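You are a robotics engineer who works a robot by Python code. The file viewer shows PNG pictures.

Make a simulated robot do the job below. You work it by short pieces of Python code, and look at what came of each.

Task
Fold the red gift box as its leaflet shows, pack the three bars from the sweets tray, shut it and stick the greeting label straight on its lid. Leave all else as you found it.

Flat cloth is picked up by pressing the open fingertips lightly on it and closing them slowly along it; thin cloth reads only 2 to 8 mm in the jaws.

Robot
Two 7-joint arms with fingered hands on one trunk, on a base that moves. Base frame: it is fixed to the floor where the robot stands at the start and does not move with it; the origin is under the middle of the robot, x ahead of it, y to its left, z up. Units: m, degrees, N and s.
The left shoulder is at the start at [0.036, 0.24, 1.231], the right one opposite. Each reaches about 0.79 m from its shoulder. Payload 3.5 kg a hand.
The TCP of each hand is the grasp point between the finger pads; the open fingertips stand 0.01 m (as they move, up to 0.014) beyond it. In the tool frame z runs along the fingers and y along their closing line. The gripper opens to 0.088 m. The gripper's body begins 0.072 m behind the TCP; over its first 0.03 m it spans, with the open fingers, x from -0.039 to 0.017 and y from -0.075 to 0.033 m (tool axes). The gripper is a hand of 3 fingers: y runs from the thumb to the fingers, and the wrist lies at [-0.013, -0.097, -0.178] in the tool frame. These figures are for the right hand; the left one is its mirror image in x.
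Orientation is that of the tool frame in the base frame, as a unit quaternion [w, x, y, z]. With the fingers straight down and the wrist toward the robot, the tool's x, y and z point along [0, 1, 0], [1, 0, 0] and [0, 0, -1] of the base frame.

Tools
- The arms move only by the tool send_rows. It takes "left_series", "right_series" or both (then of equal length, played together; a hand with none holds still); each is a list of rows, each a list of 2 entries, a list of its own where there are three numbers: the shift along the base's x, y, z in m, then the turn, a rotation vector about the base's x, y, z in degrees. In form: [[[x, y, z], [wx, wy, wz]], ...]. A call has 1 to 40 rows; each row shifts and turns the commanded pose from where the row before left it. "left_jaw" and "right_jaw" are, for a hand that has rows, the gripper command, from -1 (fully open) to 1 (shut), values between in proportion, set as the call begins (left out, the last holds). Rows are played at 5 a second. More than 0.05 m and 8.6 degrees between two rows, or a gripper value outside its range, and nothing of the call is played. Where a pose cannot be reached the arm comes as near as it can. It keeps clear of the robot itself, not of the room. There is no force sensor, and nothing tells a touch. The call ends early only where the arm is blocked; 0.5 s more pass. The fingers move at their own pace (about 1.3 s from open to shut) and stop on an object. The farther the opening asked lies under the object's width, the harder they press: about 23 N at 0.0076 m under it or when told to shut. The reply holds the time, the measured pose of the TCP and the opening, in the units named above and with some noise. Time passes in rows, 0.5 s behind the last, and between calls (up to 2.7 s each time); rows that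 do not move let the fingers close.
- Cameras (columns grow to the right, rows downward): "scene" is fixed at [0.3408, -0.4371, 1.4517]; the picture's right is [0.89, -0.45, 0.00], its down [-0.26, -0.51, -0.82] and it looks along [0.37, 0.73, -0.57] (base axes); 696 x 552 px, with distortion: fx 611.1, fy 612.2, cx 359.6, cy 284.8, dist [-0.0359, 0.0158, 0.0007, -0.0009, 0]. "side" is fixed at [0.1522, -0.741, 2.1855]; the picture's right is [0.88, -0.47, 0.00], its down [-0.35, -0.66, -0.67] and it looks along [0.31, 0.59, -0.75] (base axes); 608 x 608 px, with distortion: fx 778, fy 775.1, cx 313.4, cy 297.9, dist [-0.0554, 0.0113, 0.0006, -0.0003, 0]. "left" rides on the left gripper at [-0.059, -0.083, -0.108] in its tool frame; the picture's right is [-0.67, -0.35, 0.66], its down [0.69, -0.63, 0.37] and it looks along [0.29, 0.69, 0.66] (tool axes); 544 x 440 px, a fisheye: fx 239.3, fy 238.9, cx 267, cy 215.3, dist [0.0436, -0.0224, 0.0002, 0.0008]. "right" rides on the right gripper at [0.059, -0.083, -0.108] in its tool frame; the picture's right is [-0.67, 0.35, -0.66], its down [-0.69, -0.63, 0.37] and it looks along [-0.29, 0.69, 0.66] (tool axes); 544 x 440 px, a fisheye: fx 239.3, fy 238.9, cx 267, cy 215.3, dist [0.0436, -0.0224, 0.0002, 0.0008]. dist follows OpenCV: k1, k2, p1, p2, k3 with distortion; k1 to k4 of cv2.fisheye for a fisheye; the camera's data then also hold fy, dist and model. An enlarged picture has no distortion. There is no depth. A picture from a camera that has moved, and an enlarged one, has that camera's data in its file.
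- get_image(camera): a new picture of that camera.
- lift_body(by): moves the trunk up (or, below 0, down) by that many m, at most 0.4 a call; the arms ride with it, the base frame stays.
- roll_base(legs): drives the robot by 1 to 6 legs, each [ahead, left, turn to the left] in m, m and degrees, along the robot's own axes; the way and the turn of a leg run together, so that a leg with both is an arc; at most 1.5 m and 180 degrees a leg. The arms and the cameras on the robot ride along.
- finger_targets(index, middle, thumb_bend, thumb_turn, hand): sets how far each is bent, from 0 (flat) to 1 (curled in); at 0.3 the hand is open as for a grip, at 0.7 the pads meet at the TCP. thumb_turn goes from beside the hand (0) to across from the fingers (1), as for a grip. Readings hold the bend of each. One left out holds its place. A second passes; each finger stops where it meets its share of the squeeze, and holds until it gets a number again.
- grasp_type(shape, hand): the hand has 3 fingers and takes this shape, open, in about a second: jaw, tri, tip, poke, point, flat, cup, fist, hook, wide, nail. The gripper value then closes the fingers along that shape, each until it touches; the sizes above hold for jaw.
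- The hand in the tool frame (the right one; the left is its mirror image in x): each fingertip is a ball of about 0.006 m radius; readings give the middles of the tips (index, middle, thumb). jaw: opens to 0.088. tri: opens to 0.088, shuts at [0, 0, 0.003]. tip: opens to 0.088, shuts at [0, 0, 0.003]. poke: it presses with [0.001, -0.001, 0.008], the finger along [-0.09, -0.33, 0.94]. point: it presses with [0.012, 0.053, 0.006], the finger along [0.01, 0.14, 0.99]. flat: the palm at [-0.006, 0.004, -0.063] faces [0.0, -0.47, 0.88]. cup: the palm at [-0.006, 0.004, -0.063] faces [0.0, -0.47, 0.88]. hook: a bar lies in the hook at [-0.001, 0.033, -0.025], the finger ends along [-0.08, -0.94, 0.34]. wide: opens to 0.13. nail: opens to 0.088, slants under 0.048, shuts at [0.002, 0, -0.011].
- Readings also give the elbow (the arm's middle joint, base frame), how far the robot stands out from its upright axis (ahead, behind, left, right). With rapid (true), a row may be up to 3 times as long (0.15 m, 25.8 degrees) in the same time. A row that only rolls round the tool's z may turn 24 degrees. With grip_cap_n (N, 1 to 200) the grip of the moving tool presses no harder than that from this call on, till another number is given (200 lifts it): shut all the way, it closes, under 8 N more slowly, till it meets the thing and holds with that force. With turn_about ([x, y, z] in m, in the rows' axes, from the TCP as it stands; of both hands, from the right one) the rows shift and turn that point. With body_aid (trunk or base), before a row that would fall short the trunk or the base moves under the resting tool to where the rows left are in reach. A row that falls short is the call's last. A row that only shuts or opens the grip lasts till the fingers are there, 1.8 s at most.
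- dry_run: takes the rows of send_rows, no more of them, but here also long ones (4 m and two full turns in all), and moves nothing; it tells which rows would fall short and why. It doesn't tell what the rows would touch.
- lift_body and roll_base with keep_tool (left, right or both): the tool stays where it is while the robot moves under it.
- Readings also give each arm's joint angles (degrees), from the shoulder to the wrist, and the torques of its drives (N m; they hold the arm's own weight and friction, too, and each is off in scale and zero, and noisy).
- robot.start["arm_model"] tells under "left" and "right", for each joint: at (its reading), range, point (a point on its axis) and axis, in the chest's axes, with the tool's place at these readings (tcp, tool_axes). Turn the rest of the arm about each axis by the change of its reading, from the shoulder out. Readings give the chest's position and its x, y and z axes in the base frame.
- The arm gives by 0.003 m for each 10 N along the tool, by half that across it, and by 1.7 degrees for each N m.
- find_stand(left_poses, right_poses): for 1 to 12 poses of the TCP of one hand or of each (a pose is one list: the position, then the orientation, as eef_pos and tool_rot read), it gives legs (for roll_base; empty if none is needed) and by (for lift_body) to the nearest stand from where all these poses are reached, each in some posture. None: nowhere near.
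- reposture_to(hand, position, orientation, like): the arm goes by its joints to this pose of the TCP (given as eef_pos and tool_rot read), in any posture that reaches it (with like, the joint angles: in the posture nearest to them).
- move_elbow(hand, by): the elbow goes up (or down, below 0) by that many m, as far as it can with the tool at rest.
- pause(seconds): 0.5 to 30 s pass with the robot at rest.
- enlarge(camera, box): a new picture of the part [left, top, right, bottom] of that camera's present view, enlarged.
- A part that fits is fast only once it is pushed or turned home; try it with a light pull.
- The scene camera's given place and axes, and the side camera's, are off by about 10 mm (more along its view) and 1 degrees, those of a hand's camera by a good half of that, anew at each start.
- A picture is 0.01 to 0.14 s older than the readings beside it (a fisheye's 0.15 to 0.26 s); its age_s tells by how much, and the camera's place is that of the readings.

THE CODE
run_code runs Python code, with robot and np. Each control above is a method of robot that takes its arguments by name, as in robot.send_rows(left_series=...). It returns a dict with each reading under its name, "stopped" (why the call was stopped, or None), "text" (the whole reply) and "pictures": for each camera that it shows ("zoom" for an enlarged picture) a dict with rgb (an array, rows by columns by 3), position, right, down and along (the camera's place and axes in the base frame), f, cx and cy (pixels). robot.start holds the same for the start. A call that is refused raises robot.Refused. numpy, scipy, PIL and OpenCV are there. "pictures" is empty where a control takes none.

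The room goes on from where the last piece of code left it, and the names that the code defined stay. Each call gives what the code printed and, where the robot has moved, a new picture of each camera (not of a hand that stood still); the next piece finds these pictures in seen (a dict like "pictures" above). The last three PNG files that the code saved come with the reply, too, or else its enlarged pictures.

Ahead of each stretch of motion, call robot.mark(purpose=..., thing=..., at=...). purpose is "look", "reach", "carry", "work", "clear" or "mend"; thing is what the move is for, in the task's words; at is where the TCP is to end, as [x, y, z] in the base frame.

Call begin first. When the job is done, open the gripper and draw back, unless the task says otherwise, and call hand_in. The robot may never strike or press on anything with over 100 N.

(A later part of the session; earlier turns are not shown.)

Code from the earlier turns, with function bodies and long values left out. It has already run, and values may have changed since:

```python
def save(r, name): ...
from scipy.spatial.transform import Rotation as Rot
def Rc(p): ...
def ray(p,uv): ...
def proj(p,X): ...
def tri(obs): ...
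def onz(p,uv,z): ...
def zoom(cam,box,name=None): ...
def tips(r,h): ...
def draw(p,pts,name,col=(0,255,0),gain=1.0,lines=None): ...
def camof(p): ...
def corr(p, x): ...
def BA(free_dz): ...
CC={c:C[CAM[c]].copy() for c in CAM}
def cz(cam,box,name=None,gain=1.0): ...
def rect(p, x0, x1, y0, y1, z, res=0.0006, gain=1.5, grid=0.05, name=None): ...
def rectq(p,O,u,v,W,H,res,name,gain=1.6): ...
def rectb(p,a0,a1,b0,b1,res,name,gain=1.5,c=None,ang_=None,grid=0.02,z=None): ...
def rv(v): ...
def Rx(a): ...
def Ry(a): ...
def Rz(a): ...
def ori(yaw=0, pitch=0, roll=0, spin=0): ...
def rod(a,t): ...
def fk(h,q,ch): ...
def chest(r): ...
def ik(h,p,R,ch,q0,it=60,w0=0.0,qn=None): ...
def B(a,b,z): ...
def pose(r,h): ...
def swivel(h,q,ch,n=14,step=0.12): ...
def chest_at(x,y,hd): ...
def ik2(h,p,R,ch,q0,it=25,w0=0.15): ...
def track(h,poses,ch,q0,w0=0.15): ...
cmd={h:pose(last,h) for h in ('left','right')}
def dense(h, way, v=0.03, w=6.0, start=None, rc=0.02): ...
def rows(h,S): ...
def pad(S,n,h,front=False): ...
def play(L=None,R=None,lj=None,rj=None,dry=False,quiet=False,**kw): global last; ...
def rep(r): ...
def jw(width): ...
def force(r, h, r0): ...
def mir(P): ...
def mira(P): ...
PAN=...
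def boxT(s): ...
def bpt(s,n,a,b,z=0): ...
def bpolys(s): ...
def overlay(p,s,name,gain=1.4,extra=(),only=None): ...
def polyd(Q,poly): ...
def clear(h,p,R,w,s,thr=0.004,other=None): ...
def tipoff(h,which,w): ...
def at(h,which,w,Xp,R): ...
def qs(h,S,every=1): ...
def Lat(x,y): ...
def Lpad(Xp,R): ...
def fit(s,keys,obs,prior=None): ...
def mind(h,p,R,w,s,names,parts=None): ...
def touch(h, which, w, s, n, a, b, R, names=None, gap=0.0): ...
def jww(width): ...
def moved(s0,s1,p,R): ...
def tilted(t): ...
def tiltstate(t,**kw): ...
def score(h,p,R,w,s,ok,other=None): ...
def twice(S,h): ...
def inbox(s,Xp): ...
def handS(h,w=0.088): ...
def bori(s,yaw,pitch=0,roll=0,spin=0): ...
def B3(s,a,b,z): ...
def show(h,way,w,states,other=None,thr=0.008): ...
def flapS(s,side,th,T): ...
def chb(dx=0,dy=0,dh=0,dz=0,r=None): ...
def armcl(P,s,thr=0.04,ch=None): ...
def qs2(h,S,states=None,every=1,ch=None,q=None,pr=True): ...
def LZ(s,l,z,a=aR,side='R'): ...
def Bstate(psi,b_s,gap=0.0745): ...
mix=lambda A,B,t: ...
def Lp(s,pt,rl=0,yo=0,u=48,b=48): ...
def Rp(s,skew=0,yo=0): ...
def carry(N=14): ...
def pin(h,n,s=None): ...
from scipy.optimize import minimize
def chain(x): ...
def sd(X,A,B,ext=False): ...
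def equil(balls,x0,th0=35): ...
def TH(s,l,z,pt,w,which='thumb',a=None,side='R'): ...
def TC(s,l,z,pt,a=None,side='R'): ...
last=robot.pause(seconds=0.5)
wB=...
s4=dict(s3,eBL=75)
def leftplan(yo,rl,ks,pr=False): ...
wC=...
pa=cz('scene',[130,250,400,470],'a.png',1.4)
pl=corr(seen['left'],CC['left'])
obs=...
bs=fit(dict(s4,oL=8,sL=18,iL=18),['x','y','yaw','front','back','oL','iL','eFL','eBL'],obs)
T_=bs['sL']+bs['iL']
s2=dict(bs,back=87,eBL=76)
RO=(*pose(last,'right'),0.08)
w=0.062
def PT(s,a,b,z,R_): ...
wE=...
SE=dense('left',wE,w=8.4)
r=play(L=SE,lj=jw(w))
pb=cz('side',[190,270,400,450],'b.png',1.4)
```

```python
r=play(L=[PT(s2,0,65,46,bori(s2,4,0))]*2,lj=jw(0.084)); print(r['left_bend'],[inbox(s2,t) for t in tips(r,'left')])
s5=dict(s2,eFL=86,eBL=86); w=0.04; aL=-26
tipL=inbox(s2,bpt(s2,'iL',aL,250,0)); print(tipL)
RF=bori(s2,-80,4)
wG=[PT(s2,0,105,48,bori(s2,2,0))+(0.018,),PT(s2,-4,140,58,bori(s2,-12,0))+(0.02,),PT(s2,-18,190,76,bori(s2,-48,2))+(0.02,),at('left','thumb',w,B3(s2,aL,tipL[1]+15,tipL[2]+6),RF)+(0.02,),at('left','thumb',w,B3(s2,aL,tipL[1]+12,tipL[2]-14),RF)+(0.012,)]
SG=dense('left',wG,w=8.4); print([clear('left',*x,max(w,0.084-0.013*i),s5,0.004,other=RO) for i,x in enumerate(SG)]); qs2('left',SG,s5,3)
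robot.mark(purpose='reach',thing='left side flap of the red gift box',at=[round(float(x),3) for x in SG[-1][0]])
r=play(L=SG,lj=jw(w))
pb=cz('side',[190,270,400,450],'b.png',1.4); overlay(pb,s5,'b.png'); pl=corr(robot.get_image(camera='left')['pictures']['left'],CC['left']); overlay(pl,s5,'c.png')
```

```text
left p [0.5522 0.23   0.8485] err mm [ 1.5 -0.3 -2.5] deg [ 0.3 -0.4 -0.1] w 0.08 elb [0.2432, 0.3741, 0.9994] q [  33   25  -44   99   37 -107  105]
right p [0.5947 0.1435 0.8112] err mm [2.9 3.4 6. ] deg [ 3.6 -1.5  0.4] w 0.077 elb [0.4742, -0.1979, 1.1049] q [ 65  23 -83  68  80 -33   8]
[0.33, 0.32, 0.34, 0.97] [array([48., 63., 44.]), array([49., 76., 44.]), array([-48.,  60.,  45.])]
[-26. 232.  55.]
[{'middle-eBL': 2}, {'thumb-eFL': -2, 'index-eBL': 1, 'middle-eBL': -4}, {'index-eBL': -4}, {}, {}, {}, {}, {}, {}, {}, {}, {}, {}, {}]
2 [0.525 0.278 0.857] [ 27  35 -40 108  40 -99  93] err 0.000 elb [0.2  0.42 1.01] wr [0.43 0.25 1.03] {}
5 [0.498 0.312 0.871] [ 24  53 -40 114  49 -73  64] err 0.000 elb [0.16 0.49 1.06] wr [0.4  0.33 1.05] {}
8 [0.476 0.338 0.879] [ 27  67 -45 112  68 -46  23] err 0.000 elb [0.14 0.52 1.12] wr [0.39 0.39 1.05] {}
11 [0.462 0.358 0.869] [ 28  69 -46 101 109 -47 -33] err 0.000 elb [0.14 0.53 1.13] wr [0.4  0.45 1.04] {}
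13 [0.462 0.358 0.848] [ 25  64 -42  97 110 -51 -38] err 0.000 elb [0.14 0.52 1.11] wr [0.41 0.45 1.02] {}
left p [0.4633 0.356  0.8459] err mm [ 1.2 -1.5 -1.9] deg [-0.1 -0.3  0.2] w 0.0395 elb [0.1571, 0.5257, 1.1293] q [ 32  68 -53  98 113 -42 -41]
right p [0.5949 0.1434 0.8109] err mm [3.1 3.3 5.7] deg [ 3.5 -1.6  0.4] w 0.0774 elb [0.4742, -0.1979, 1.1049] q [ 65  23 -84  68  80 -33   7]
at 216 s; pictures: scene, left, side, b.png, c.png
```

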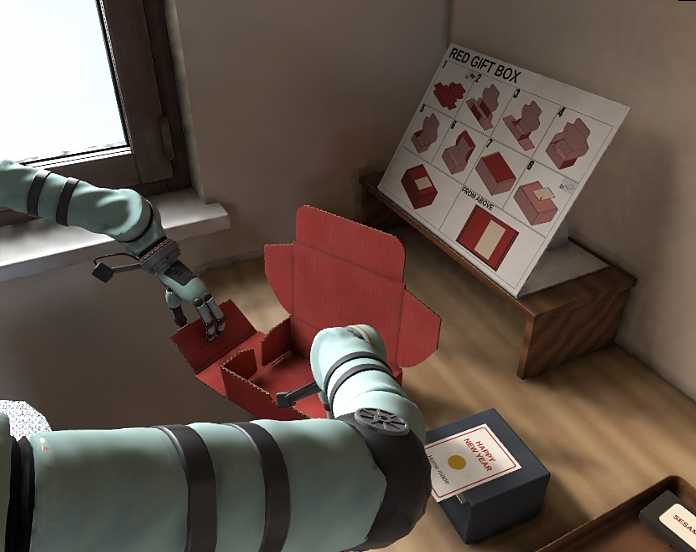

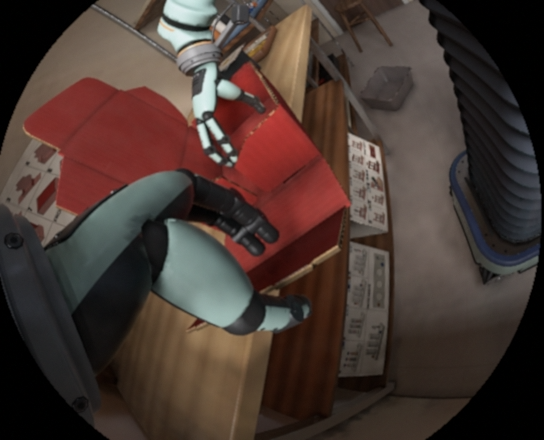

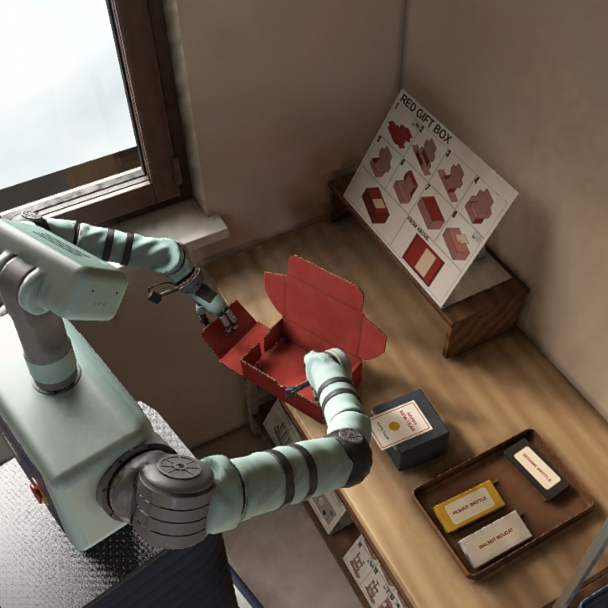

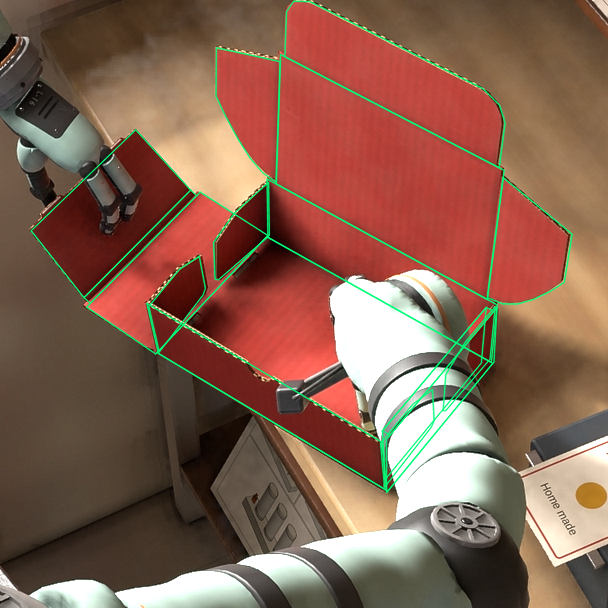

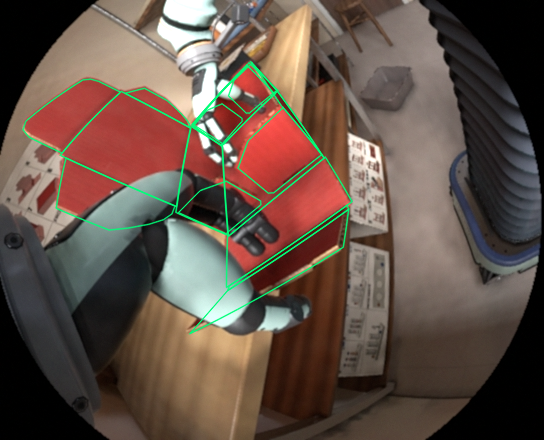

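```python
aL=-32; RO=(*pose(last,'right'),0.08)
def Lq(s,r_,pt,yw=-90):
    R_=bori(s,yw,pt); return (bpt(s,'iL',aL,181.5+r_,0)-R_.apply([0.002,0,0.003]),R_)
wH=[at('left','thumb',w,B3(s2,-28,224,52),bori(s2,-83,6))+(0.012,),at('left','thumb',w,B3(s2,aL,198,71),bori(s2,-86,8))+(0.012,)]
SH=dense('left',wH)
pc=Lq(flapS(s5,'L',24,46),45,8,-87); print(inbox(s2,pc[0]))
SH2=dense('left',[pc],v=0.007,start=SH[-1]); SH2=pad(SH2,5,'left')
stI=[flapS(s5,'L',*x) for x in[(45,40),(65,36),(84,36)]]
SI=dense('left',[Lq(s,45,pt) for s,pt in zip(stI,[0,-8,-16])],v=0.014,start=SH2[-1])
qs2('left',SH+SH2+SI,s5,4)
wT=0.06
T1=[TH(s2,l,z,pt,wT,a=aL,side='L') for l,z,pt in[(8,112,-14),(10,100,-10),(14,88,-6),(22,76,-4),(29,66,-4),(32,58,-4)]]
print([clear('left',*x,wT,None,0.004,other=RO) for x in T1])
robot.mark(purpose='work',thing='left side wall of the red gift box',at=[round(float(x),3) for x in SI[-1][0]])
r=play(L=SH,quiet=True); r=play(L=SH2,lj=1,quiet=True); print(r['left_width'],r['left_bend'])
r=play(L=SI)
pb=cz('side',[190,270,400,450],'b.png',1.4); overlay(pb,stI[-1],'b.png'); pl=corr(robot.get_image(camera='left')['pictures']['left'],CC['left']); overlay(pl,stI[-1],'c.png')
```

```text
[-34. 189.  78.]
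3 [0.473 0.321 0.873] [ 28  63 -43  99 112 -53 -38] err 0.000 elb [0.16 0.51 1.11] wr [0.42 0.43 1.04] {}
7 [0.464 0.326 0.88 ] [ 24  62 -37 100 114 -58 -40] err 0.000 elb [0.14 0.51 1.1 ] wr [0.42 0.44 1.04] {}
11 [0.474 0.307 0.898] [ 32  61 -40 103 108 -65 -27] err 0.000 elb [0.17 0.51 1.11] wr [0.44 0.4  1.07] {}
15 [0.497 0.262 0.917] [ 47  55 -51 103 101 -77  -4] err 0.000 elb [0.24 0.49 1.12] wr [0.48 0.32 1.11] {}
17 [0.509 0.237 0.918] [ 54  49 -57 100  99 -82   4] err 0.000 elb [0.28 0.46 1.13] wr [0.5  0.28 1.12] {}
[{'HANDS middle-palm': 35}, {'HANDS middle-palm': 31}, {'HANDS middle-palm': 27}, {'HANDS middle-palm': 18}, {'HANDS middle-palm': 11}, {'HANDS middle-palm': 9}]
0.0184 [0.68, 0.68, 0.55, 1.0]
left p [0.5112 0.2353 0.9166] err mm [ 1.9 -1.5 -1.2] deg [0.3 0.  0.1] w 0.0 elb [0.2985, 0.4702, 1.1702] q [ 64  53 -71 101 101 -71   3]
right p [0.5949 0.1432 0.811 ] err mm [3.1 3.1 5.8] deg [ 3.5 -1.5  0.4] w 0.0771 elb [0.4754, -0.198, 1.1054] q [ 65  23 -84  68  80 -33   8]
at 222 s; pictures: scene, left, side, b.png, c.png
```

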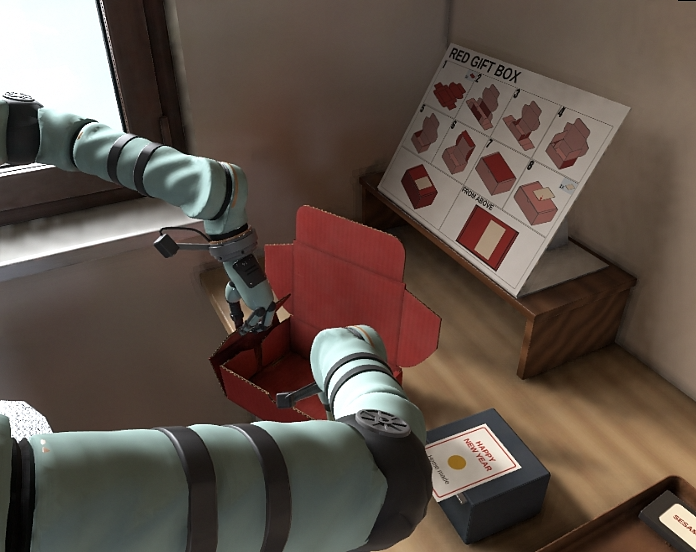

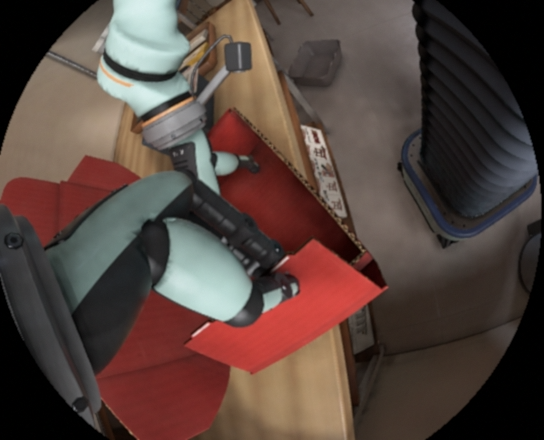

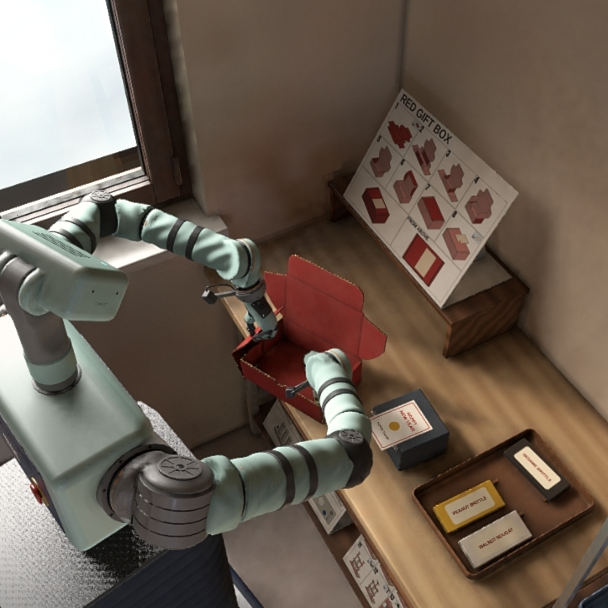

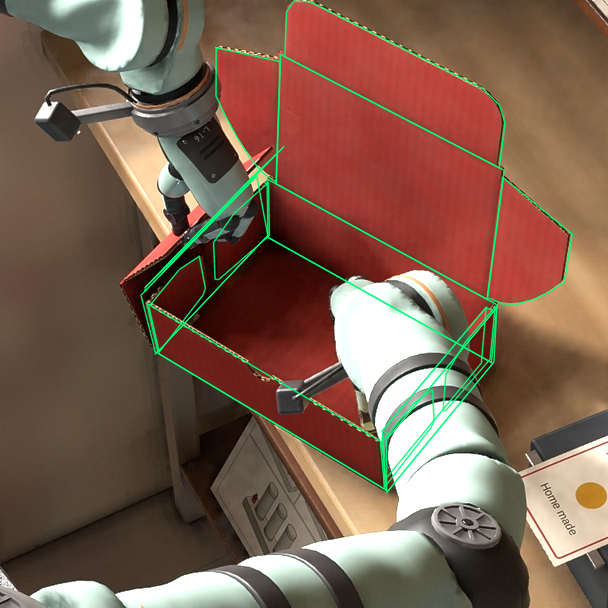

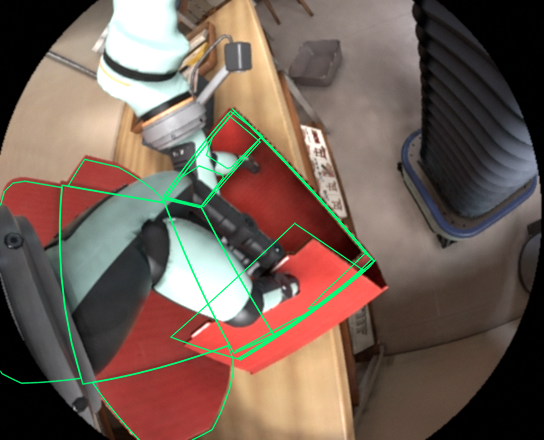

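```python
obs=[(pb,'iL',(63,247.5,0),(272,146)),(pb,'oL',(-70.5,175,0),(121,284)),(pb,'front',(-137,105.7,0),(147,303)),(pb,'floor',(-69,107,0),(156,352)),(pb,'dR',(244,-156,0),(569,235)),(pb,'oR',(-70.5,-107,-1.35),(387,490)),
(pl,'oL',(-70.5,175,-1.35),(388,288)),(pl,'iL',(-63,247.5,-1.35),(315,239)),(pl,'iL',(63,247.5,-1.35),(185,345)),(pl,'oL',(70.5,175,-1.35),(252,373))]
sx=fit(flapS(s5,'L',66,60),['oL','iL'],obs); T_=sx['sL']+sx['iL']; sx['sL']=sx['iL']=T_/2; print(T_,pin('left','iL',sx),[inbox(s2,t) for t in tips(last,'left')])
def equil2(X,x0,thm,Tm,ko=1.0):
    def e1(a,am,k):
        a=np.radians(a); am=np.radians(am); f=np.radians(3)
        return k*(0.5*(a-0.5*am)**2+f*a) if a<am else k*(0.5*(0.5*am)**2+0.25*(a*a-am*am)+f*a)
    def E(x):
        P=chain(x); e=e1(x[0],thm,0.167*ko)+e1(x[1],Tm/2,0.156)+e1(x[2],Tm/2,0.156)
        d,t=sd(np.array(X,float),P[2],P[3]); e+=0.5*3e-3*min(0,d-7.35)**2
        for Fp in [(1.4,66),(4,66),(4,40)]:
            d,t=sd(np.array(Fp,float),P[2],P[3])
            if -3<t<66 and x.sum()>120: e+=0.5*1e-2*max(0,d+1.35)**2
        return e+0.5*0.05*max(0,x[0]-90.5)**2
    return minimize(E,x0,method='Nelder-Mead',options=dict(xatol=0.02,fatol=1e-9,maxiter=4000,initial_simplex=np.array(x0)+np.r_[np.zeros((1,3)),np.eye(3)*1.5])).x
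for ko in (1.0,1.4):
    x=np.array([55,32,32.]); thm,Tm=66,70
    for X in [(-5,112),(-14,104),(-14,96),(-8,94),(0,93),(7,90),(14,85),(21,76),(28,67),(32,58)]:
        x=equil2(X,x,thm,Tm,ko); thm=max(thm,x[0]); Tm=max(Tm,x[1]+x[2]); P=chain(x); print(ko,X,np.round(x),'dir %.0f'%x.sum(),'r %.0f'%sd(np.array(X,float),P[2],P[3])[1])
```

```text
{'oL': 68.6, 'iL': 30.1} res [ 1  4  1  3 -1  0  0  0  3 -1  1  3 -1 -1 -1  2  1  2  1  2]
60.132189204070635 [-32.9 239.2  -0.7] [array([-37.,  92., 115.]), array([-25.,  91., 112.]), array([-35.,  99., 117.])]
1.0 (-5, 112) [57. 38. 35.] dir 130 r 57
1.0 (-14, 104) [58. 35. 33.] dir 127 r 44
1.0 (-14, 96) [62. 37. 33.] dir 132 r 34
1.0 (-8, 94) [57. 45. 39.] dir 142 r 40
1.0 (0, 93) [53. 50. 45.] dir 148 r 50
1.0 (7, 90) [51. 54. 50.] dir 154 r 57
1.0 (14, 85) [49. 58. 54.] dir 160 r 63
1.0 (21, 76) [56. 59. 58.] dir 172 r 58
1.0 (28, 67) [76. 58. 60.] dir 194 r 40
1.0 (32, 58) [83. 63. 64.] dir 210 r 37
1.4 (-5, 112) [48. 44. 40.] dir 132 r 68
1.4 (-14, 104) [49. 42. 40.] dir 131 r 55
1.4 (-14, 96) [48. 46. 42.] dir 136 r 49
1.4 (-8, 94) [47. 50. 46.] dir 142 r 53
1.4 (0, 93) [45. 53. 49.] dir 147 r 60
1.4 (7, 90) [44. 56. 52.] dir 153 r 65
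1.4 (14, 85) [43. 59. 56.] dir 158 r 70
1.4 (21, 76) [53. 59. 59.] dir 171 r 61
1.4 (28, 67) [75. 57. 61.] dir 192 r 41
1.4 (32, 58) [82. 61. 66.] dir 209 r 38
at 222 s; pictures: none, as the robot has not moved
```

```python
pth=[(-22,108),(-20,97),(-15,88),(-6,81),(6,77),(17,72),(27,65),(31,58)]
for ko in (0.8,1.4):
    x=np.array([52,33,33.]); thm,Tm=68,70; out=[]
    for X in pth:
        x=equil2(X,x,thm,Tm,ko); thm=max(thm,x[0]); Tm=max(Tm,x[1]+x[2]); P=chain(x); out.append((int(x[0]),int(x.sum()),int(sd(np.array(X,float),P[2],P[3])[1])))
    print(ko,out)
wT=0.058; aL=-33
TL=lambda l,z,pt,ww,which='thumb': TH(s2,l,z,pt,ww,which,a=aL,side='L')
SA=dense('left',[TC(s2,-16,108,-18,aL,'L')],v=0.010)
SB=[TL(-22,109,-17,0.004),TL(-22,105,-15,0.012),TL(-21,101,-13,0.026),TL(-20,97,-11,0.040),TL(-19,94,-9,0.052),TL(-18,92,-8,wT)]
SB+=dense('left',[TL(*X,pt,wT) for X,pt in zip(pth[2:],[-6,-4,-3,-3,-4,-4])],v=0.009,start=SB[-1])
print(clear('left',*SB[-1],wT,flapS(s5,'L',83,127),0.006,other=RO)); qs2('left',SA+SB,s5,6)
robot.mark(purpose='work',thing='left inner flap of the red gift box',at=[round(float(x),3) for x in SB[-1][0]])
r=play(L=SA,quiet=True); r=play(L=SB,lj=jw(wT)); print(r['left_bend'],[inbox(s2,t) for t in tips(r,'left')])
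pb=cz('side',[190,270,400,450],'b.png',1.4); overlay(pb,flapS(s5,'L',83,127),'b.png')
```

```text
0.8 [(59, 115, 43), (65, 119, 29), (74, 121, 14), (86, 123, 3), (90, 160, 2), (69, 183, 37), (79, 200, 34), (83, 211, 35)]
1.4 [(50, 121, 52), (51, 129, 42), (47, 142, 43), (42, 153, 50), (41, 161, 60), (60, 177, 47), (77, 197, 37), (82, 210, 36)]
{'thumb-iL': -2, 'HANDS middle-palm': 12}
5 [0.498 0.261 0.907] [ 54  55 -61 102 100 -75  -2] err 0.000 elb [0.26 0.48 1.14] wr [0.49 0.31 1.1 ] {}
11 [0.517 0.225 0.883] [ 46  48 -54  97  96 -66 -11] err 0.000 elb [0.25 0.47 1.1 ] wr [0.49 0.31 1.07] {}
16 [0.532 0.194 0.861] [ 47  41 -56  91  92 -65 -10] err 0.000 elb [0.27 0.44 1.08] wr [0.51 0.27 1.04] {}
left p [0.5344 0.1944 0.8716] err mm [ 2.1  0.7 11.1] deg [1.7 0.4 0.5] w 0.0659 elb [0.298, 0.4511, 1.1209] q [ 56  45 -68  93  94 -58  -7]
right p [0.5932 0.1414 0.811 ] err mm [1.4 1.3 5.8] deg [ 3.4 -1.7  0.3] w 0.0771 elb [0.4735, -0.1972, 1.1031] q [ 65  23 -84  67  80 -33   8]
[0.44, 0.44, 0.36, 0.98] [array([-36.,   5.,  63.]), array([-21.,   6.,  63.]), array([-31.,  91.,  74.])]
at 227 s; pictures: scene, left, side, b.png
```

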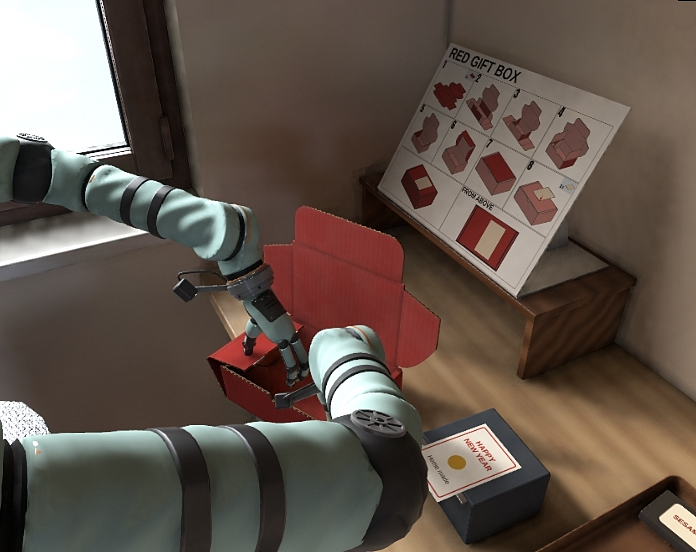

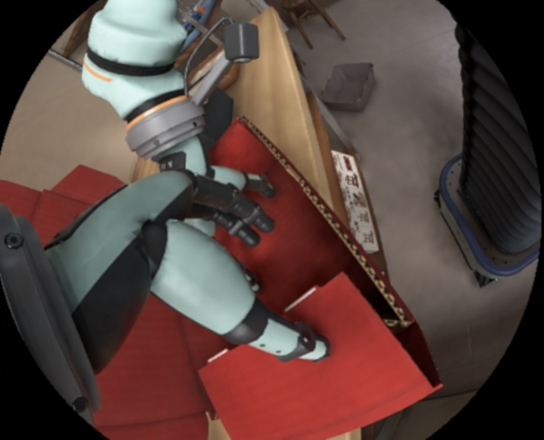

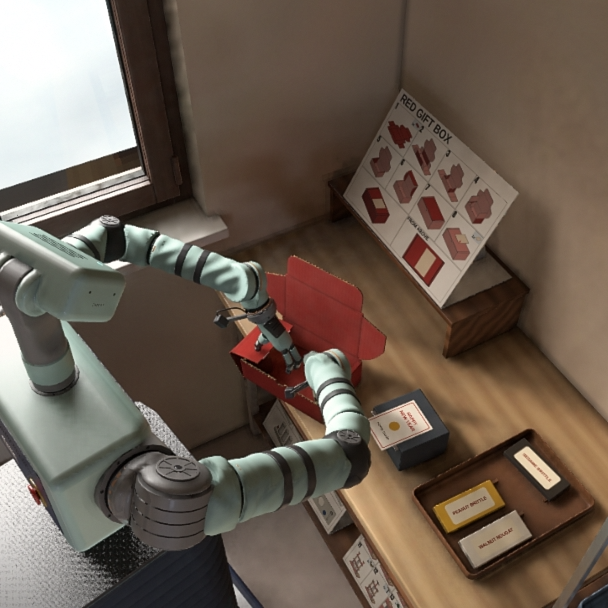

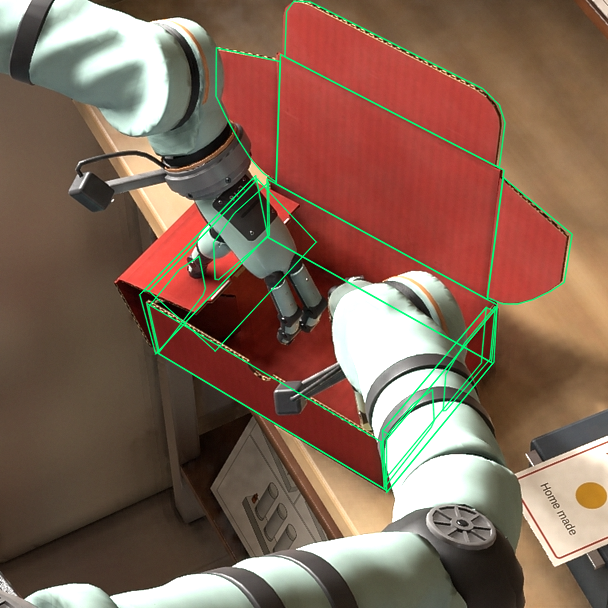

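```python
S=[TL(16,69,-1,0.058),TL(9,75,3,0.054),TL(6,77,5,0.044),TL(5,77,5,0.033),TL(4,77,5,0.022),TL(4,77,5,0.012),TL(4,77,4,0.005),TL(4,77,2,0.005)]
robot.mark(purpose='work',thing='left inner flap of the red gift box',at=[round(float(x),3) for x in S[-1][0]])
r=play(L=S,lj=jw(0.006)); print(r['left_bend'],[inbox(s2,t) for t in tips(r,'left')])
pb=cz('side',[190,270,400,450],'b.png',1.4); pa=cz('scene',[170,290,330,430],'a.png',1.6)
```

```text
left p [0.5111 0.2405 0.8826] err mm [ 3.1 -1.2  0.3] deg [-0.1 -0.4  0.3] w 0.01 elb [0.2434, 0.4931, 1.1244] q [ 48  56 -61  99 102 -52 -22]
right p [0.5947 0.1443 0.8114] err mm [2.9 4.2 6.2] deg [ 3.7 -1.8  0.4] w 0.0771 elb [0.4764, -0.1991, 1.1028] q [ 65  23 -83  68  79 -33   8]
[0.71, 0.71, 0.62, 1.0] [array([-36.,  88.,  79.]), array([-20.,  87.,  79.]), array([-31., 104.,  80.])]
at 230 s; pictures: scene, left, side, b.png, a.png
```

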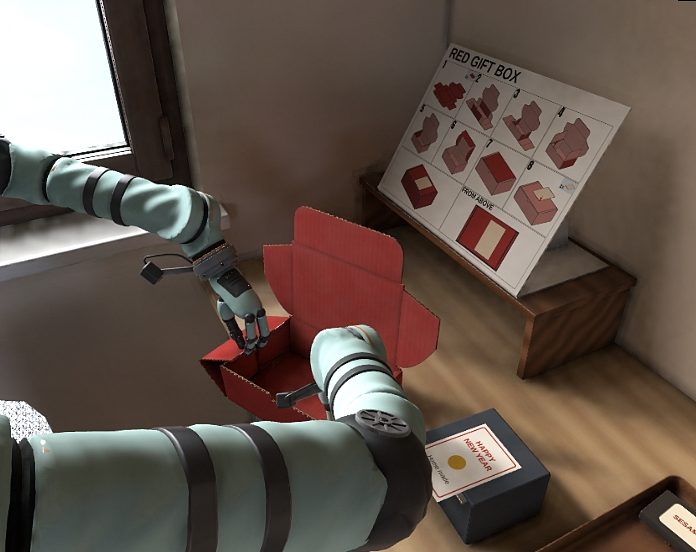

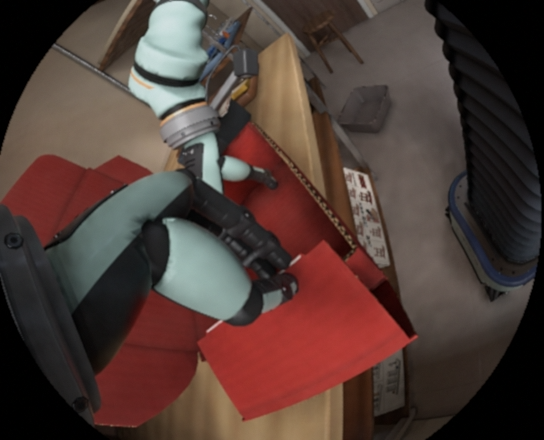

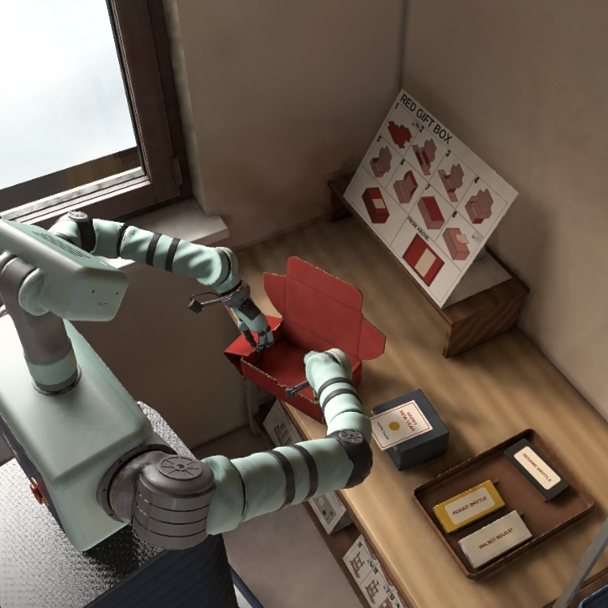

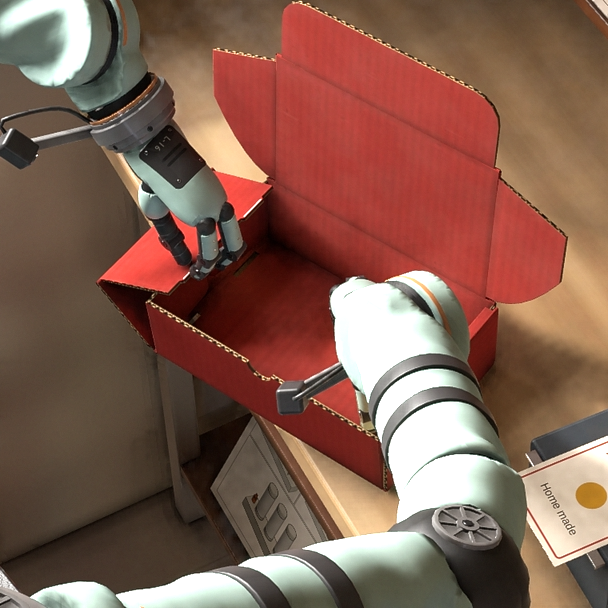

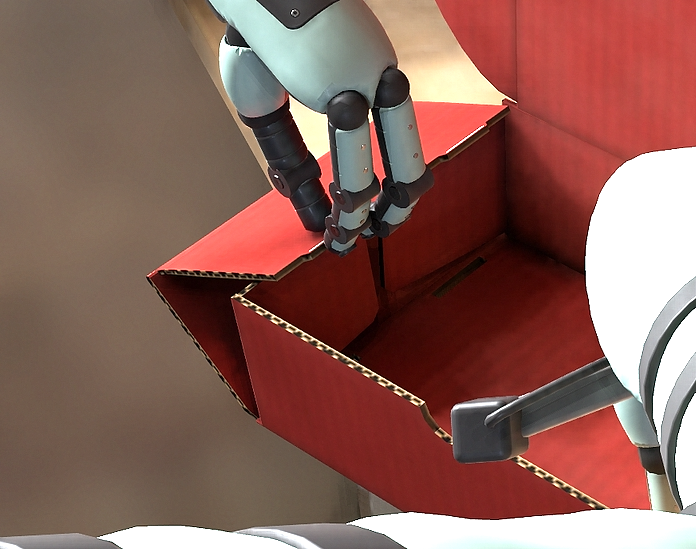

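```python
import inspect
rep(last)
for h in ['left','right']:
    print(h,tips(last,h), last[h+'_bend'], last[h+'_joint angles'])
P={}
for c in ['scene','side','left','right']:
    r=robot.get_image(camera=c); P[c]=r['pictures'][c]
from PIL import Image
X=B3(s5,0,110,50)
for c in ['scene','side']:
    print(c,proj(corr(P[c],CC[c]) if False else P[c],np.array([X])))
print(type(CC),CC.keys() if hasattr(CC,'keys') else CC)
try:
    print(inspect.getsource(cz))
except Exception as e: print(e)
Image.fromarray(P['scene']['rgb']).save('a_scene.png');Image.fromarray(P['side']['rgb']).save('a_side.png');Image.fromarray(P['left']['rgb']).resize((1088,880)).save('a_left.png')
```

```text
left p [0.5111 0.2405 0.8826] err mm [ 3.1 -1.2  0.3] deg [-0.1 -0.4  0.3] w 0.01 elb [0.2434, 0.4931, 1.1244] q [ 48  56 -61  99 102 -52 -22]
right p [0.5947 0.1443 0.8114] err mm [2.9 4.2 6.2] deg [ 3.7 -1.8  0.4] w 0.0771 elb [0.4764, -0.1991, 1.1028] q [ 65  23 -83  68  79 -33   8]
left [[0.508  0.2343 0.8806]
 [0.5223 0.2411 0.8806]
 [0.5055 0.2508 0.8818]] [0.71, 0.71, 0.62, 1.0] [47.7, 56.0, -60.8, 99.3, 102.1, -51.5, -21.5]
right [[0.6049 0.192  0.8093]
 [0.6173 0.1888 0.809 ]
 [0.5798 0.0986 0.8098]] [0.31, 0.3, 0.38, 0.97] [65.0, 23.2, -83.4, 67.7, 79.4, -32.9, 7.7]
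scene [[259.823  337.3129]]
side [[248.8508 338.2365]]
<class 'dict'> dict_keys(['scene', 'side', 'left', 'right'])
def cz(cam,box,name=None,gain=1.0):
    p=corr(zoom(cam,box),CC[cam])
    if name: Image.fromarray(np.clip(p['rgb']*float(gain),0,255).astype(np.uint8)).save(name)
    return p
at 232 s; pictures: a_scene.png, a_side.png, a_left.png
```

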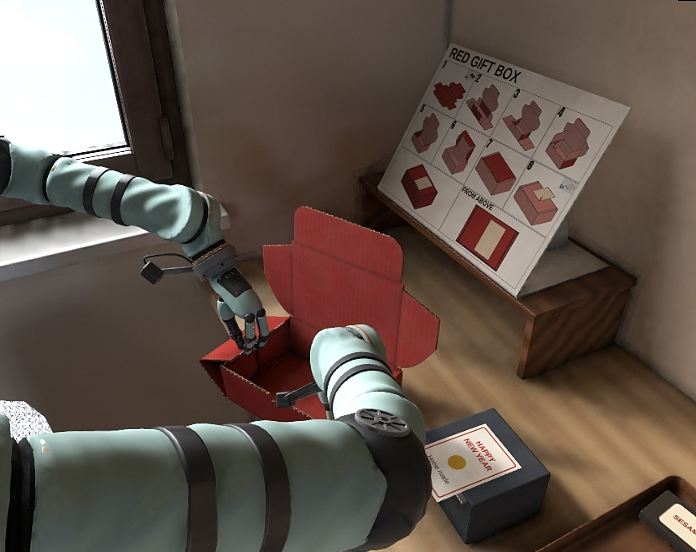

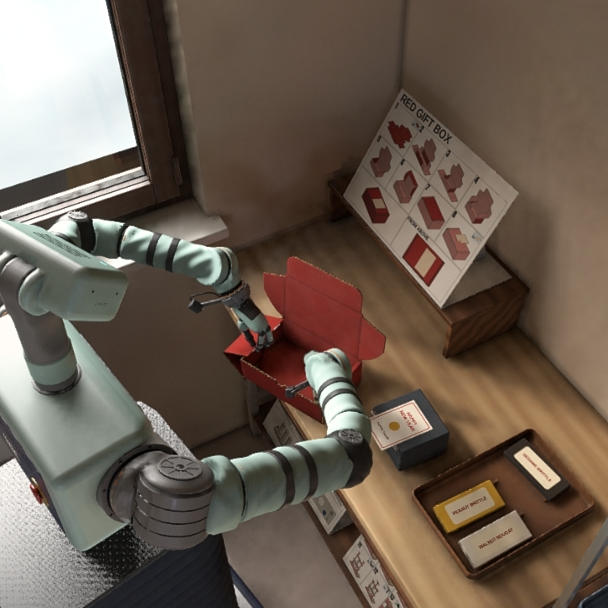

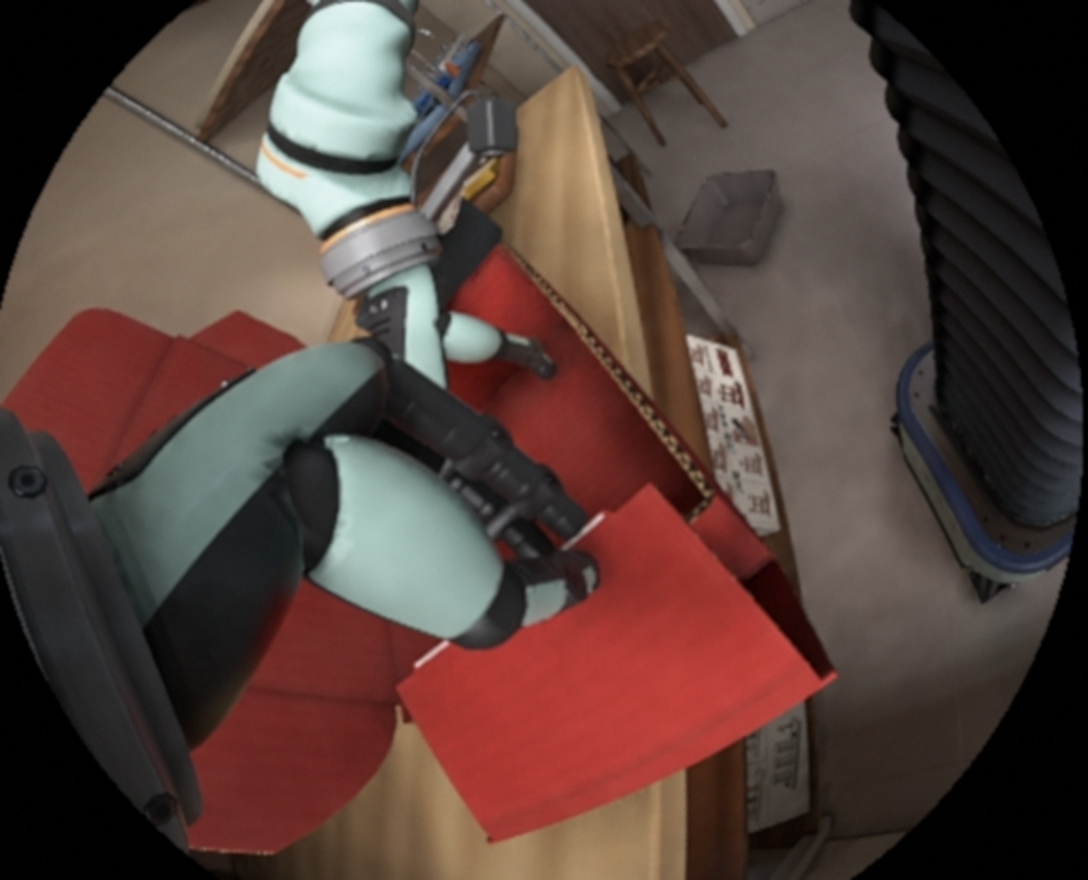

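```python
for k,v in PAN.items(): print(k,v)
pa=cz('scene',(180,280,330,400),'pa.png',1.5)
pb=cz('side',(205,290,325,410),'pb.png',1.5)
print(pa['rgb'].shape,pb['rgb'].shape)
```

```text
floor (None, None, None, [(-69, -107), (-69, 107), (69, 107), (69, -107)])
front ('floor', (-69, 0), (-1, 0), [(-69, -105.7), (-69, 105.7), (-137, 105.7), (-137, -105.7)])
back ('floor', (69, 0), (1, 0), [(69, -105.7), (69, 105.7), (137, 105.7), (137, -105.7)])
eFL ('front', (0, 104.3), (0, 1), [(-72, 104.3), (-72, 164), (-76, 168), (-119, 168), (-132, 144), (-134, 104.3)])
eFR ('front', (0, -104.3), (0, -1), [(-72, -104.3), (-72, -164), (-76, -168), (-119, -168), (-132, -144), (-134, -104.3)])
eBL ('back', (0, 104.3), (0, 1), [(72, 104.3), (72, 164), (76, 168), (119, 168), (132, 144), (134, 104.3)])
eBR ('back', (0, -104.3), (0, -1), [(72, -104.3), (72, -164), (76, -168), (119, -168), (132, -144), (134, -104.3)])
lid ('back', (137, 0), (1, 0), [(137, -97), (137, 97), (270, 97), (270, -97)])
dL ('lid', (0, 97), (0, 1), [(139, 97), (141, 110), (149, 122), (162, 134), (180, 147), (195, 156), (244, 156), (263, 97)])
dR ('lid', (0, -97), (0, -1), [(139, -97), (141, -110), (149, -122), (162, -134), (180, -147), (195, -156), (244, -156), (263, -97)])
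tuck ('lid', (270, 0), (1, 0), [(270, -93), (270, 93), (313, 93), (326, 87), (333, 73), (333, -73), (326, -87), (313, -93)])
oL ('floor', (0, 107), (0, 1), [(-70.5, 107), (-70.5, 175), (70.5, 175), (70.5, 107)])
sL ('oL', (0, 175), (0, 1), [(-66, 175), (-66, 181.5), (66, 181.5), (66, 175)])
iL ('sL', (0, 181.5), (0, 1), [(-66, 181.5), (-63, 247.5), (63, 247.5), (66, 181.5)])
oR ('floor', (0, -107), (0, -1), [(-70.5, -107), (-70.5, -175), (70.5, -175), (70.5, -107)])
sR ('oR', (0, -175), (0, -1), [(-66, -175), (-66, -181.5), (66, -181.5), (66, -175)])
iR ('sR', (0, -181.5), (0, -1), [(-66, -181.5), (-63, -247.5), (63, -247.5), (66, -181.5)])
(549, 696, 3) (608, 608, 3)
at 235 s; pictures: pa.png, pb.png
```

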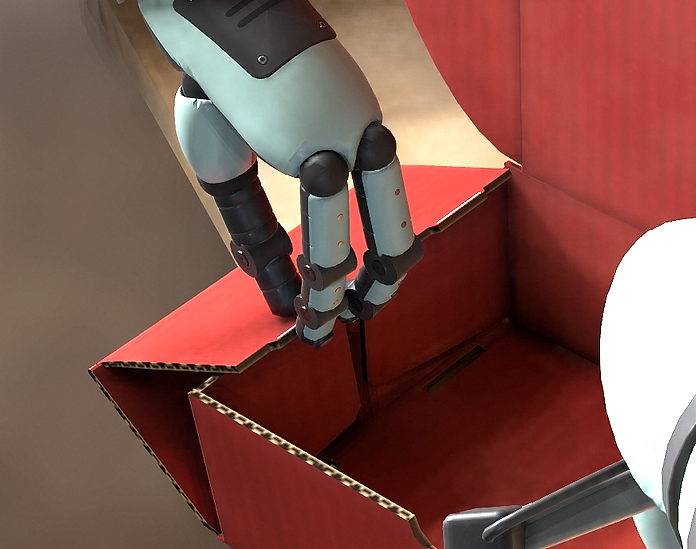

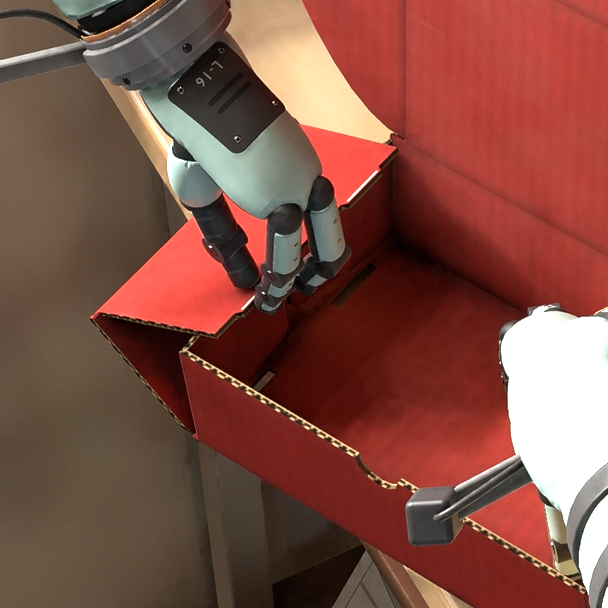

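```python
obs=[(pa,'oL',(-70.5,175),(90,370)),(pa,'iL',(-63,247.5),(238,370)),(pa,'iL',(63,247.5),(511,170)),(pa,'front',(-137,105.7),(191,393)),(pa,'floor',(-70,107),(220,535)),
(pb,'oL',(-70.5,175),(92,318)),(pb,'iL',(-63,247.5),(214,335)),(pb,'iL',(63,247.5),(396,148)),(pb,'front',(-137,105.7),(182,352)),(pb,'floor',(-70,107),(196,436))]
s6=fit(flapS(s5,'L',48,110),['x','y','yaw','front','oL','sL','iL'],obs)
overlay(pa,s6,'oa.png');overlay(pb,s6,'ob.png')
for n,ab in [('oL',(-33,175)),('sL',(-33,181.5)),('iL',(-33,247.5))]: print(n,inbox(s6,bpt(s6,n,*ab)))
print([inbox(s6,t) for t in tips(last,'left')])
```

```text
{'x': 0.5805, 'y': 0.1746, 'yaw': 26.6, 'front': 85.7, 'oL': 39.8, 'sL': 87.4, 'iL': 30.2} res [ 2  4  0 -1 -1  2 -3 -4  1  2  1  2  1 -1  1  0 -3 -4 -1 -1]
oL [-33. 159.  44.]
sL [-33. 155.  49.]
iL [-33.  94.  74.]
[array([-38.,  86.,  79.]), array([-22.,  86.,  79.]), array([-33., 102.,  80.])]
at 235 s; pictures: oa.png, ob.png
```

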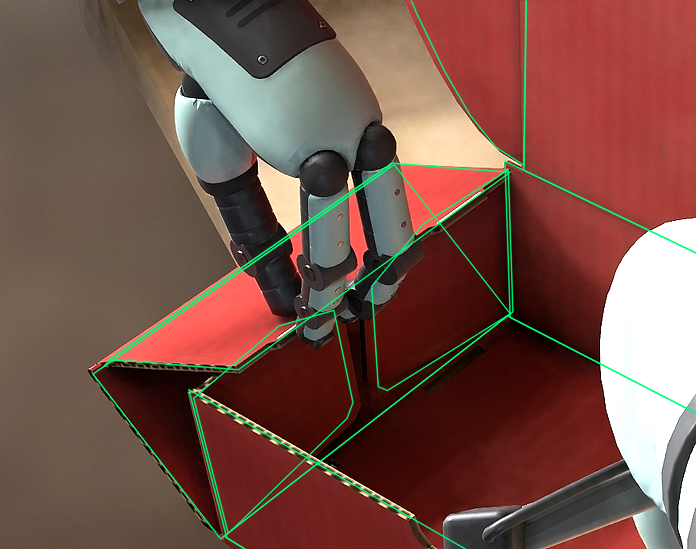

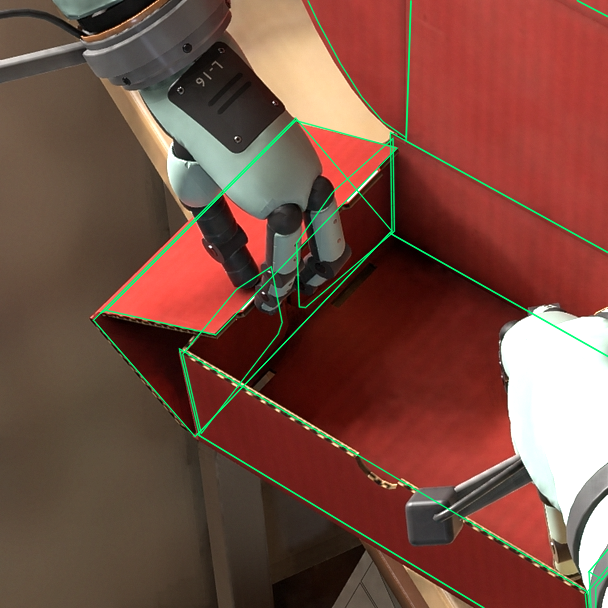

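```python
def meas(n=4):
    rs=[robot.get_image(camera='scene') for _ in range(n)]
    return {h:(np.mean([pose(r,h)[0] for r in rs],0),Rot.concatenate([pose(r,h)[1] for r in rs]).mean()) for h in ['left','right']}
M=meas(); print(M['left'][0],cmd['left'][0],np.degrees((M['left'][1]*cmd['left'][1].inv()).as_rotvec()))
cmd['left']=M['left']
aL=-31
TL=lambda l,z,pt,ww,which='thumb': TH(s6,l,z,pt,ww,which,a=aL,side='L')
wA=[TL(4,80.5,27,0.007),TL(-1,77.8,22,0.002,'fingers'),TL(-6,74.5,15,0.002,'fingers')]
show('left',wA,0.002,[s6]*3)
wB=[TL(-6,74.5,15,0.068,'fingers'),TL(-6,74.5,34,0.068,'fingers')]
show('left',wB,0.068,[s6]*2)
def stT(th,phi): return flapS(s6,'L',th,180-th-phi)
wC=[TL(-7,74.5,35,0.048,'fingers'),TL(0,80,37,0.048,'fingers'),TL(12,83.5,35,0.048,'fingers'),TL(25,83.4,30,0.048,'fingers'),TL(38.5,79.4,22,0.048,'fingers'),TL(51.5,71,12,0.048,'fingers')]
stC=[stT(42,21),stT(50,18),stT(60,14),stT(70,8),stT(80,0),stT(90,-10)]
show('left',wC,0.048,stC,other=(*M['right'],0.077))
S=dense('left',wA+wB+wC,v=0.008,w=6)
qs2('left',S,s6,every=2)
play(L=S,dry=True)
```

```text
Traceback (most recent call last):
  File "code159", line 4, in <module>
    M=meas(); print(M['left'][0],cmd['left'][0],np.degrees((M['left'][1]*cmd['left'][1].inv()).as_rotvec()))
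  File "code159", line 3, in meas
    return {h:(np.mean([pose(r,h)[0] for r in rs],0),Rot.concatenate([pose(r,h)[1] for r in rs]).mean()) for h in ['left','right']}
                        ~~~~^^^^^
  File "code20", line 1, in pose
    def pose(r,h): return np.array(r[h+'_eef_pos']),Rot.from_quat(np.roll(r[h+'_tool_rot'],-1))
                                   ~^^^^^^^^^^^^^^
KeyError: 'left_eef_pos'
at 237 s; pictures: none, as the robot has not moved
```

```python
M={h:pose(last,h) for h in ['left','right']}; print(M['left'][0],cmd['left'][0],np.degrees((M['left'][1]*cmd['left'][1].inv()).as_rotvec()))
cmd['left']=M['left']
aL=-31
TL=lambda l,z,pt,ww,which='thumb': TH(s6,l,z,pt,ww,which,a=aL,side='L')
wA=[TL(4,80.5,27,0.007),TL(-1,77.8,22,0.002,'fingers'),TL(-6,74.5,15,0.002,'fingers')]
show('left',wA,0.002,[s6]*3)
wB=[TL(-6,74.5,15,0.068,'fingers'),TL(-6,74.5,34,0.068,'fingers')]
show('left',wB,0.068,[s6]*2)
def stT(th,phi): return flapS(s6,'L',th,180-th-phi)
wC=[TL(-7,74.5,35,0.048,'fingers'),TL(0,80,37,0.048,'fingers'),TL(12,83.5,35,0.048,'fingers'),TL(25,83.4,30,0.048,'fingers'),TL(38.5,79.4,22,0.048,'fingers'),TL(51.5,71,12,0.048,'fingers')]
stC=[stT(42,21),stT(50,18),stT(60,14),stT(70,8),stT(80,0),stT(90,-10)]
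show('left',wC,0.048,stC,other=(*M['right'],0.077))
S=dense('left',wA+wB+wC,v=0.008,w=6)
qs2('left',S,s6,every=2)
play(L=S,dry=True)
```

```text
[0.5111 0.2405 0.8826] [0.508  0.2417 0.8823] [-0.1494 -0.377   0.3057]
[0.51  0.246 0.89 ] [[-36, 88, 88], [-22, 88, 88], [-31, 101, 82]] {'thumb-iL': 2}
[0.499 0.263 0.88 ] [[-38, 108, 78], [-24, 108, 78], [-33, 121, 72]] {'index-eFL': 5, 'middle-eFL': 8, 'index-iL': 1, 'middle-iL': 1, 'thumb-iL': 1}
[0.497 0.268 0.878] [[-38, 113, 75], [-24, 113, 75], [-33, 127, 71]] {'index-eFL': 3, 'middle-eFL': 6, 'index-iL': 0, 'middle-iL': 0, 'thumb-iL': 2}
[0.483 0.296 0.869] [[-38, 113, 75], [-24, 113, 75], [-33, 191, 54]] {'index-eFL': 3, 'middle-eFL': 6, 'index-iL': 0, 'middle-iL': 0}
[0.485 0.292 0.857] [[-38, 113, 75], [-24, 113, 75], [-33, 180, 30]] {'index-eFL': 3, 'middle-eFL': 6, 'index-iL': 0, 'middle-iL': 0}
[0.488 0.285 0.862] [[-38, 114, 75], [-24, 114, 75], [-33, 163, 40]] {'index-eFL': 4, 'middle-eFL': 6, 'thumb-oL': 1, 'thumb-sL': 1, 'index-iL': -1, 'middle-iL': -1, 'thumb-iL': 6}
[0.491 0.279 0.866] [[-38, 107, 80], [-24, 107, 80], [-33, 155, 44]] {'index-eFL': 7, 'thumb-oL': 2, 'thumb-sL': 2, 'index-iL': 0, 'middle-iL': 0, 'thumb-iL': 7}
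[0.497 0.268 0.871] [[-38, 95, 84], [-24, 95, 84], [-33, 144, 49]] {'thumb-oL': 1, 'thumb-sL': 2, 'index-iL': 0, 'middle-iL': 0, 'thumb-iL': 8}
[0.502 0.258 0.873] [[-38, 82, 83], [-24, 82, 83], [-33, 134, 53]] {'thumb-oL': 0, 'thumb-sL': 2, 'index-iL': 0, 'middle-iL': 0}
[0.507 0.247 0.873] [[-38, 68, 79], [-24, 69, 79], [-33, 125, 57]] {'thumb-oL': 0, 'thumb-sL': 3, 'index-iL': 0, 'middle-iL': 0}
[0.513 0.236 0.87 ] [[-38, 56, 71], [-24, 56, 71], [-33, 115, 58]] {'thumb-eFL': 0, 'thumb-oL': 0, 'thumb-sL': 3, 'index-iL': 0, 'middle-iL': 0}
1 [0.511 0.243 0.886] [ 36  54 -48  96 113 -50 -40] err 0.000 elb [0.2  0.49 1.09] wr [0.46 0.37 1.03] {}
3 [0.51  0.246 0.889] [ 26  49 -36  92 125 -55 -56] err 0.000 elb [0.17 0.47 1.05] wr [0.45 0.4  1.01] {}
5 [0.503 0.257 0.883] [ 24  49 -33  93 123 -58 -53] err 0.000 elb [0.17 0.47 1.05] wr [0.44 0.41 1.01] {}
7 [0.497 0.267 0.878] [ 27  51 -36  95 115 -59 -44] err 0.000 elb [0.17 0.48 1.06] wr [0.45 0.4  1.02] {}
9 [0.491 0.28  0.874] [ 25  52 -34  95 116 -61 -45] err 0.000 elb [0.16 0.48 1.06] wr [0.44 0.41 1.02] {}
11 [0.484 0.294 0.87 ] [ 23  52 -32  94 117 -62 -47] err 0.000 elb [0.15 0.49 1.06] wr [0.43 0.42 1.02] {}
13 [0.484 0.294 0.862] [ 18  47 -25  88 127 -66 -60] err 0.000 elb [0.14 0.47 1.03] wr [0.42 0.45 0.98] {}
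15 [0.486 0.289 0.859] [ 15  41 -19  82 135 -72 -68] err 0.000 elb [0.14 0.44 1.01] wr [0.42 0.46 0.95] {}
17 [0.492 0.277 0.867] [ 15  38 -18  82 135 -72 -67] err 0.000 elb [0.14 0.44 1.  ] wr [0.42 0.45 0.95] {}
19 [0.499 0.263 0.872] [ 17  39 -20  86 128 -69 -62] err 0.000 elb [0.15 0.44 1.01] wr [0.43 0.43 0.97] {}
21 [0.506 0.249 0.873] [ 22  42 -27  91 117 -64 -51] err 0.000 elb [0.16 0.45 1.02] wr [0.45 0.4  1.  ] {}
23 [0.513 0.236 0.87 ] [ 30  45 -37  94 105 -62 -34] err 0.000 elb [0.2  0.46 1.05] wr [0.47 0.36 1.02] {}
24 rows; every row is in reach
left fingertips at the last pose, as now bent (base frame): [[0.509, 0.23, 0.865], [0.521, 0.237, 0.865], [0.506, 0.248, 0.863]]
at 239 s; pictures: scene, left, side
```

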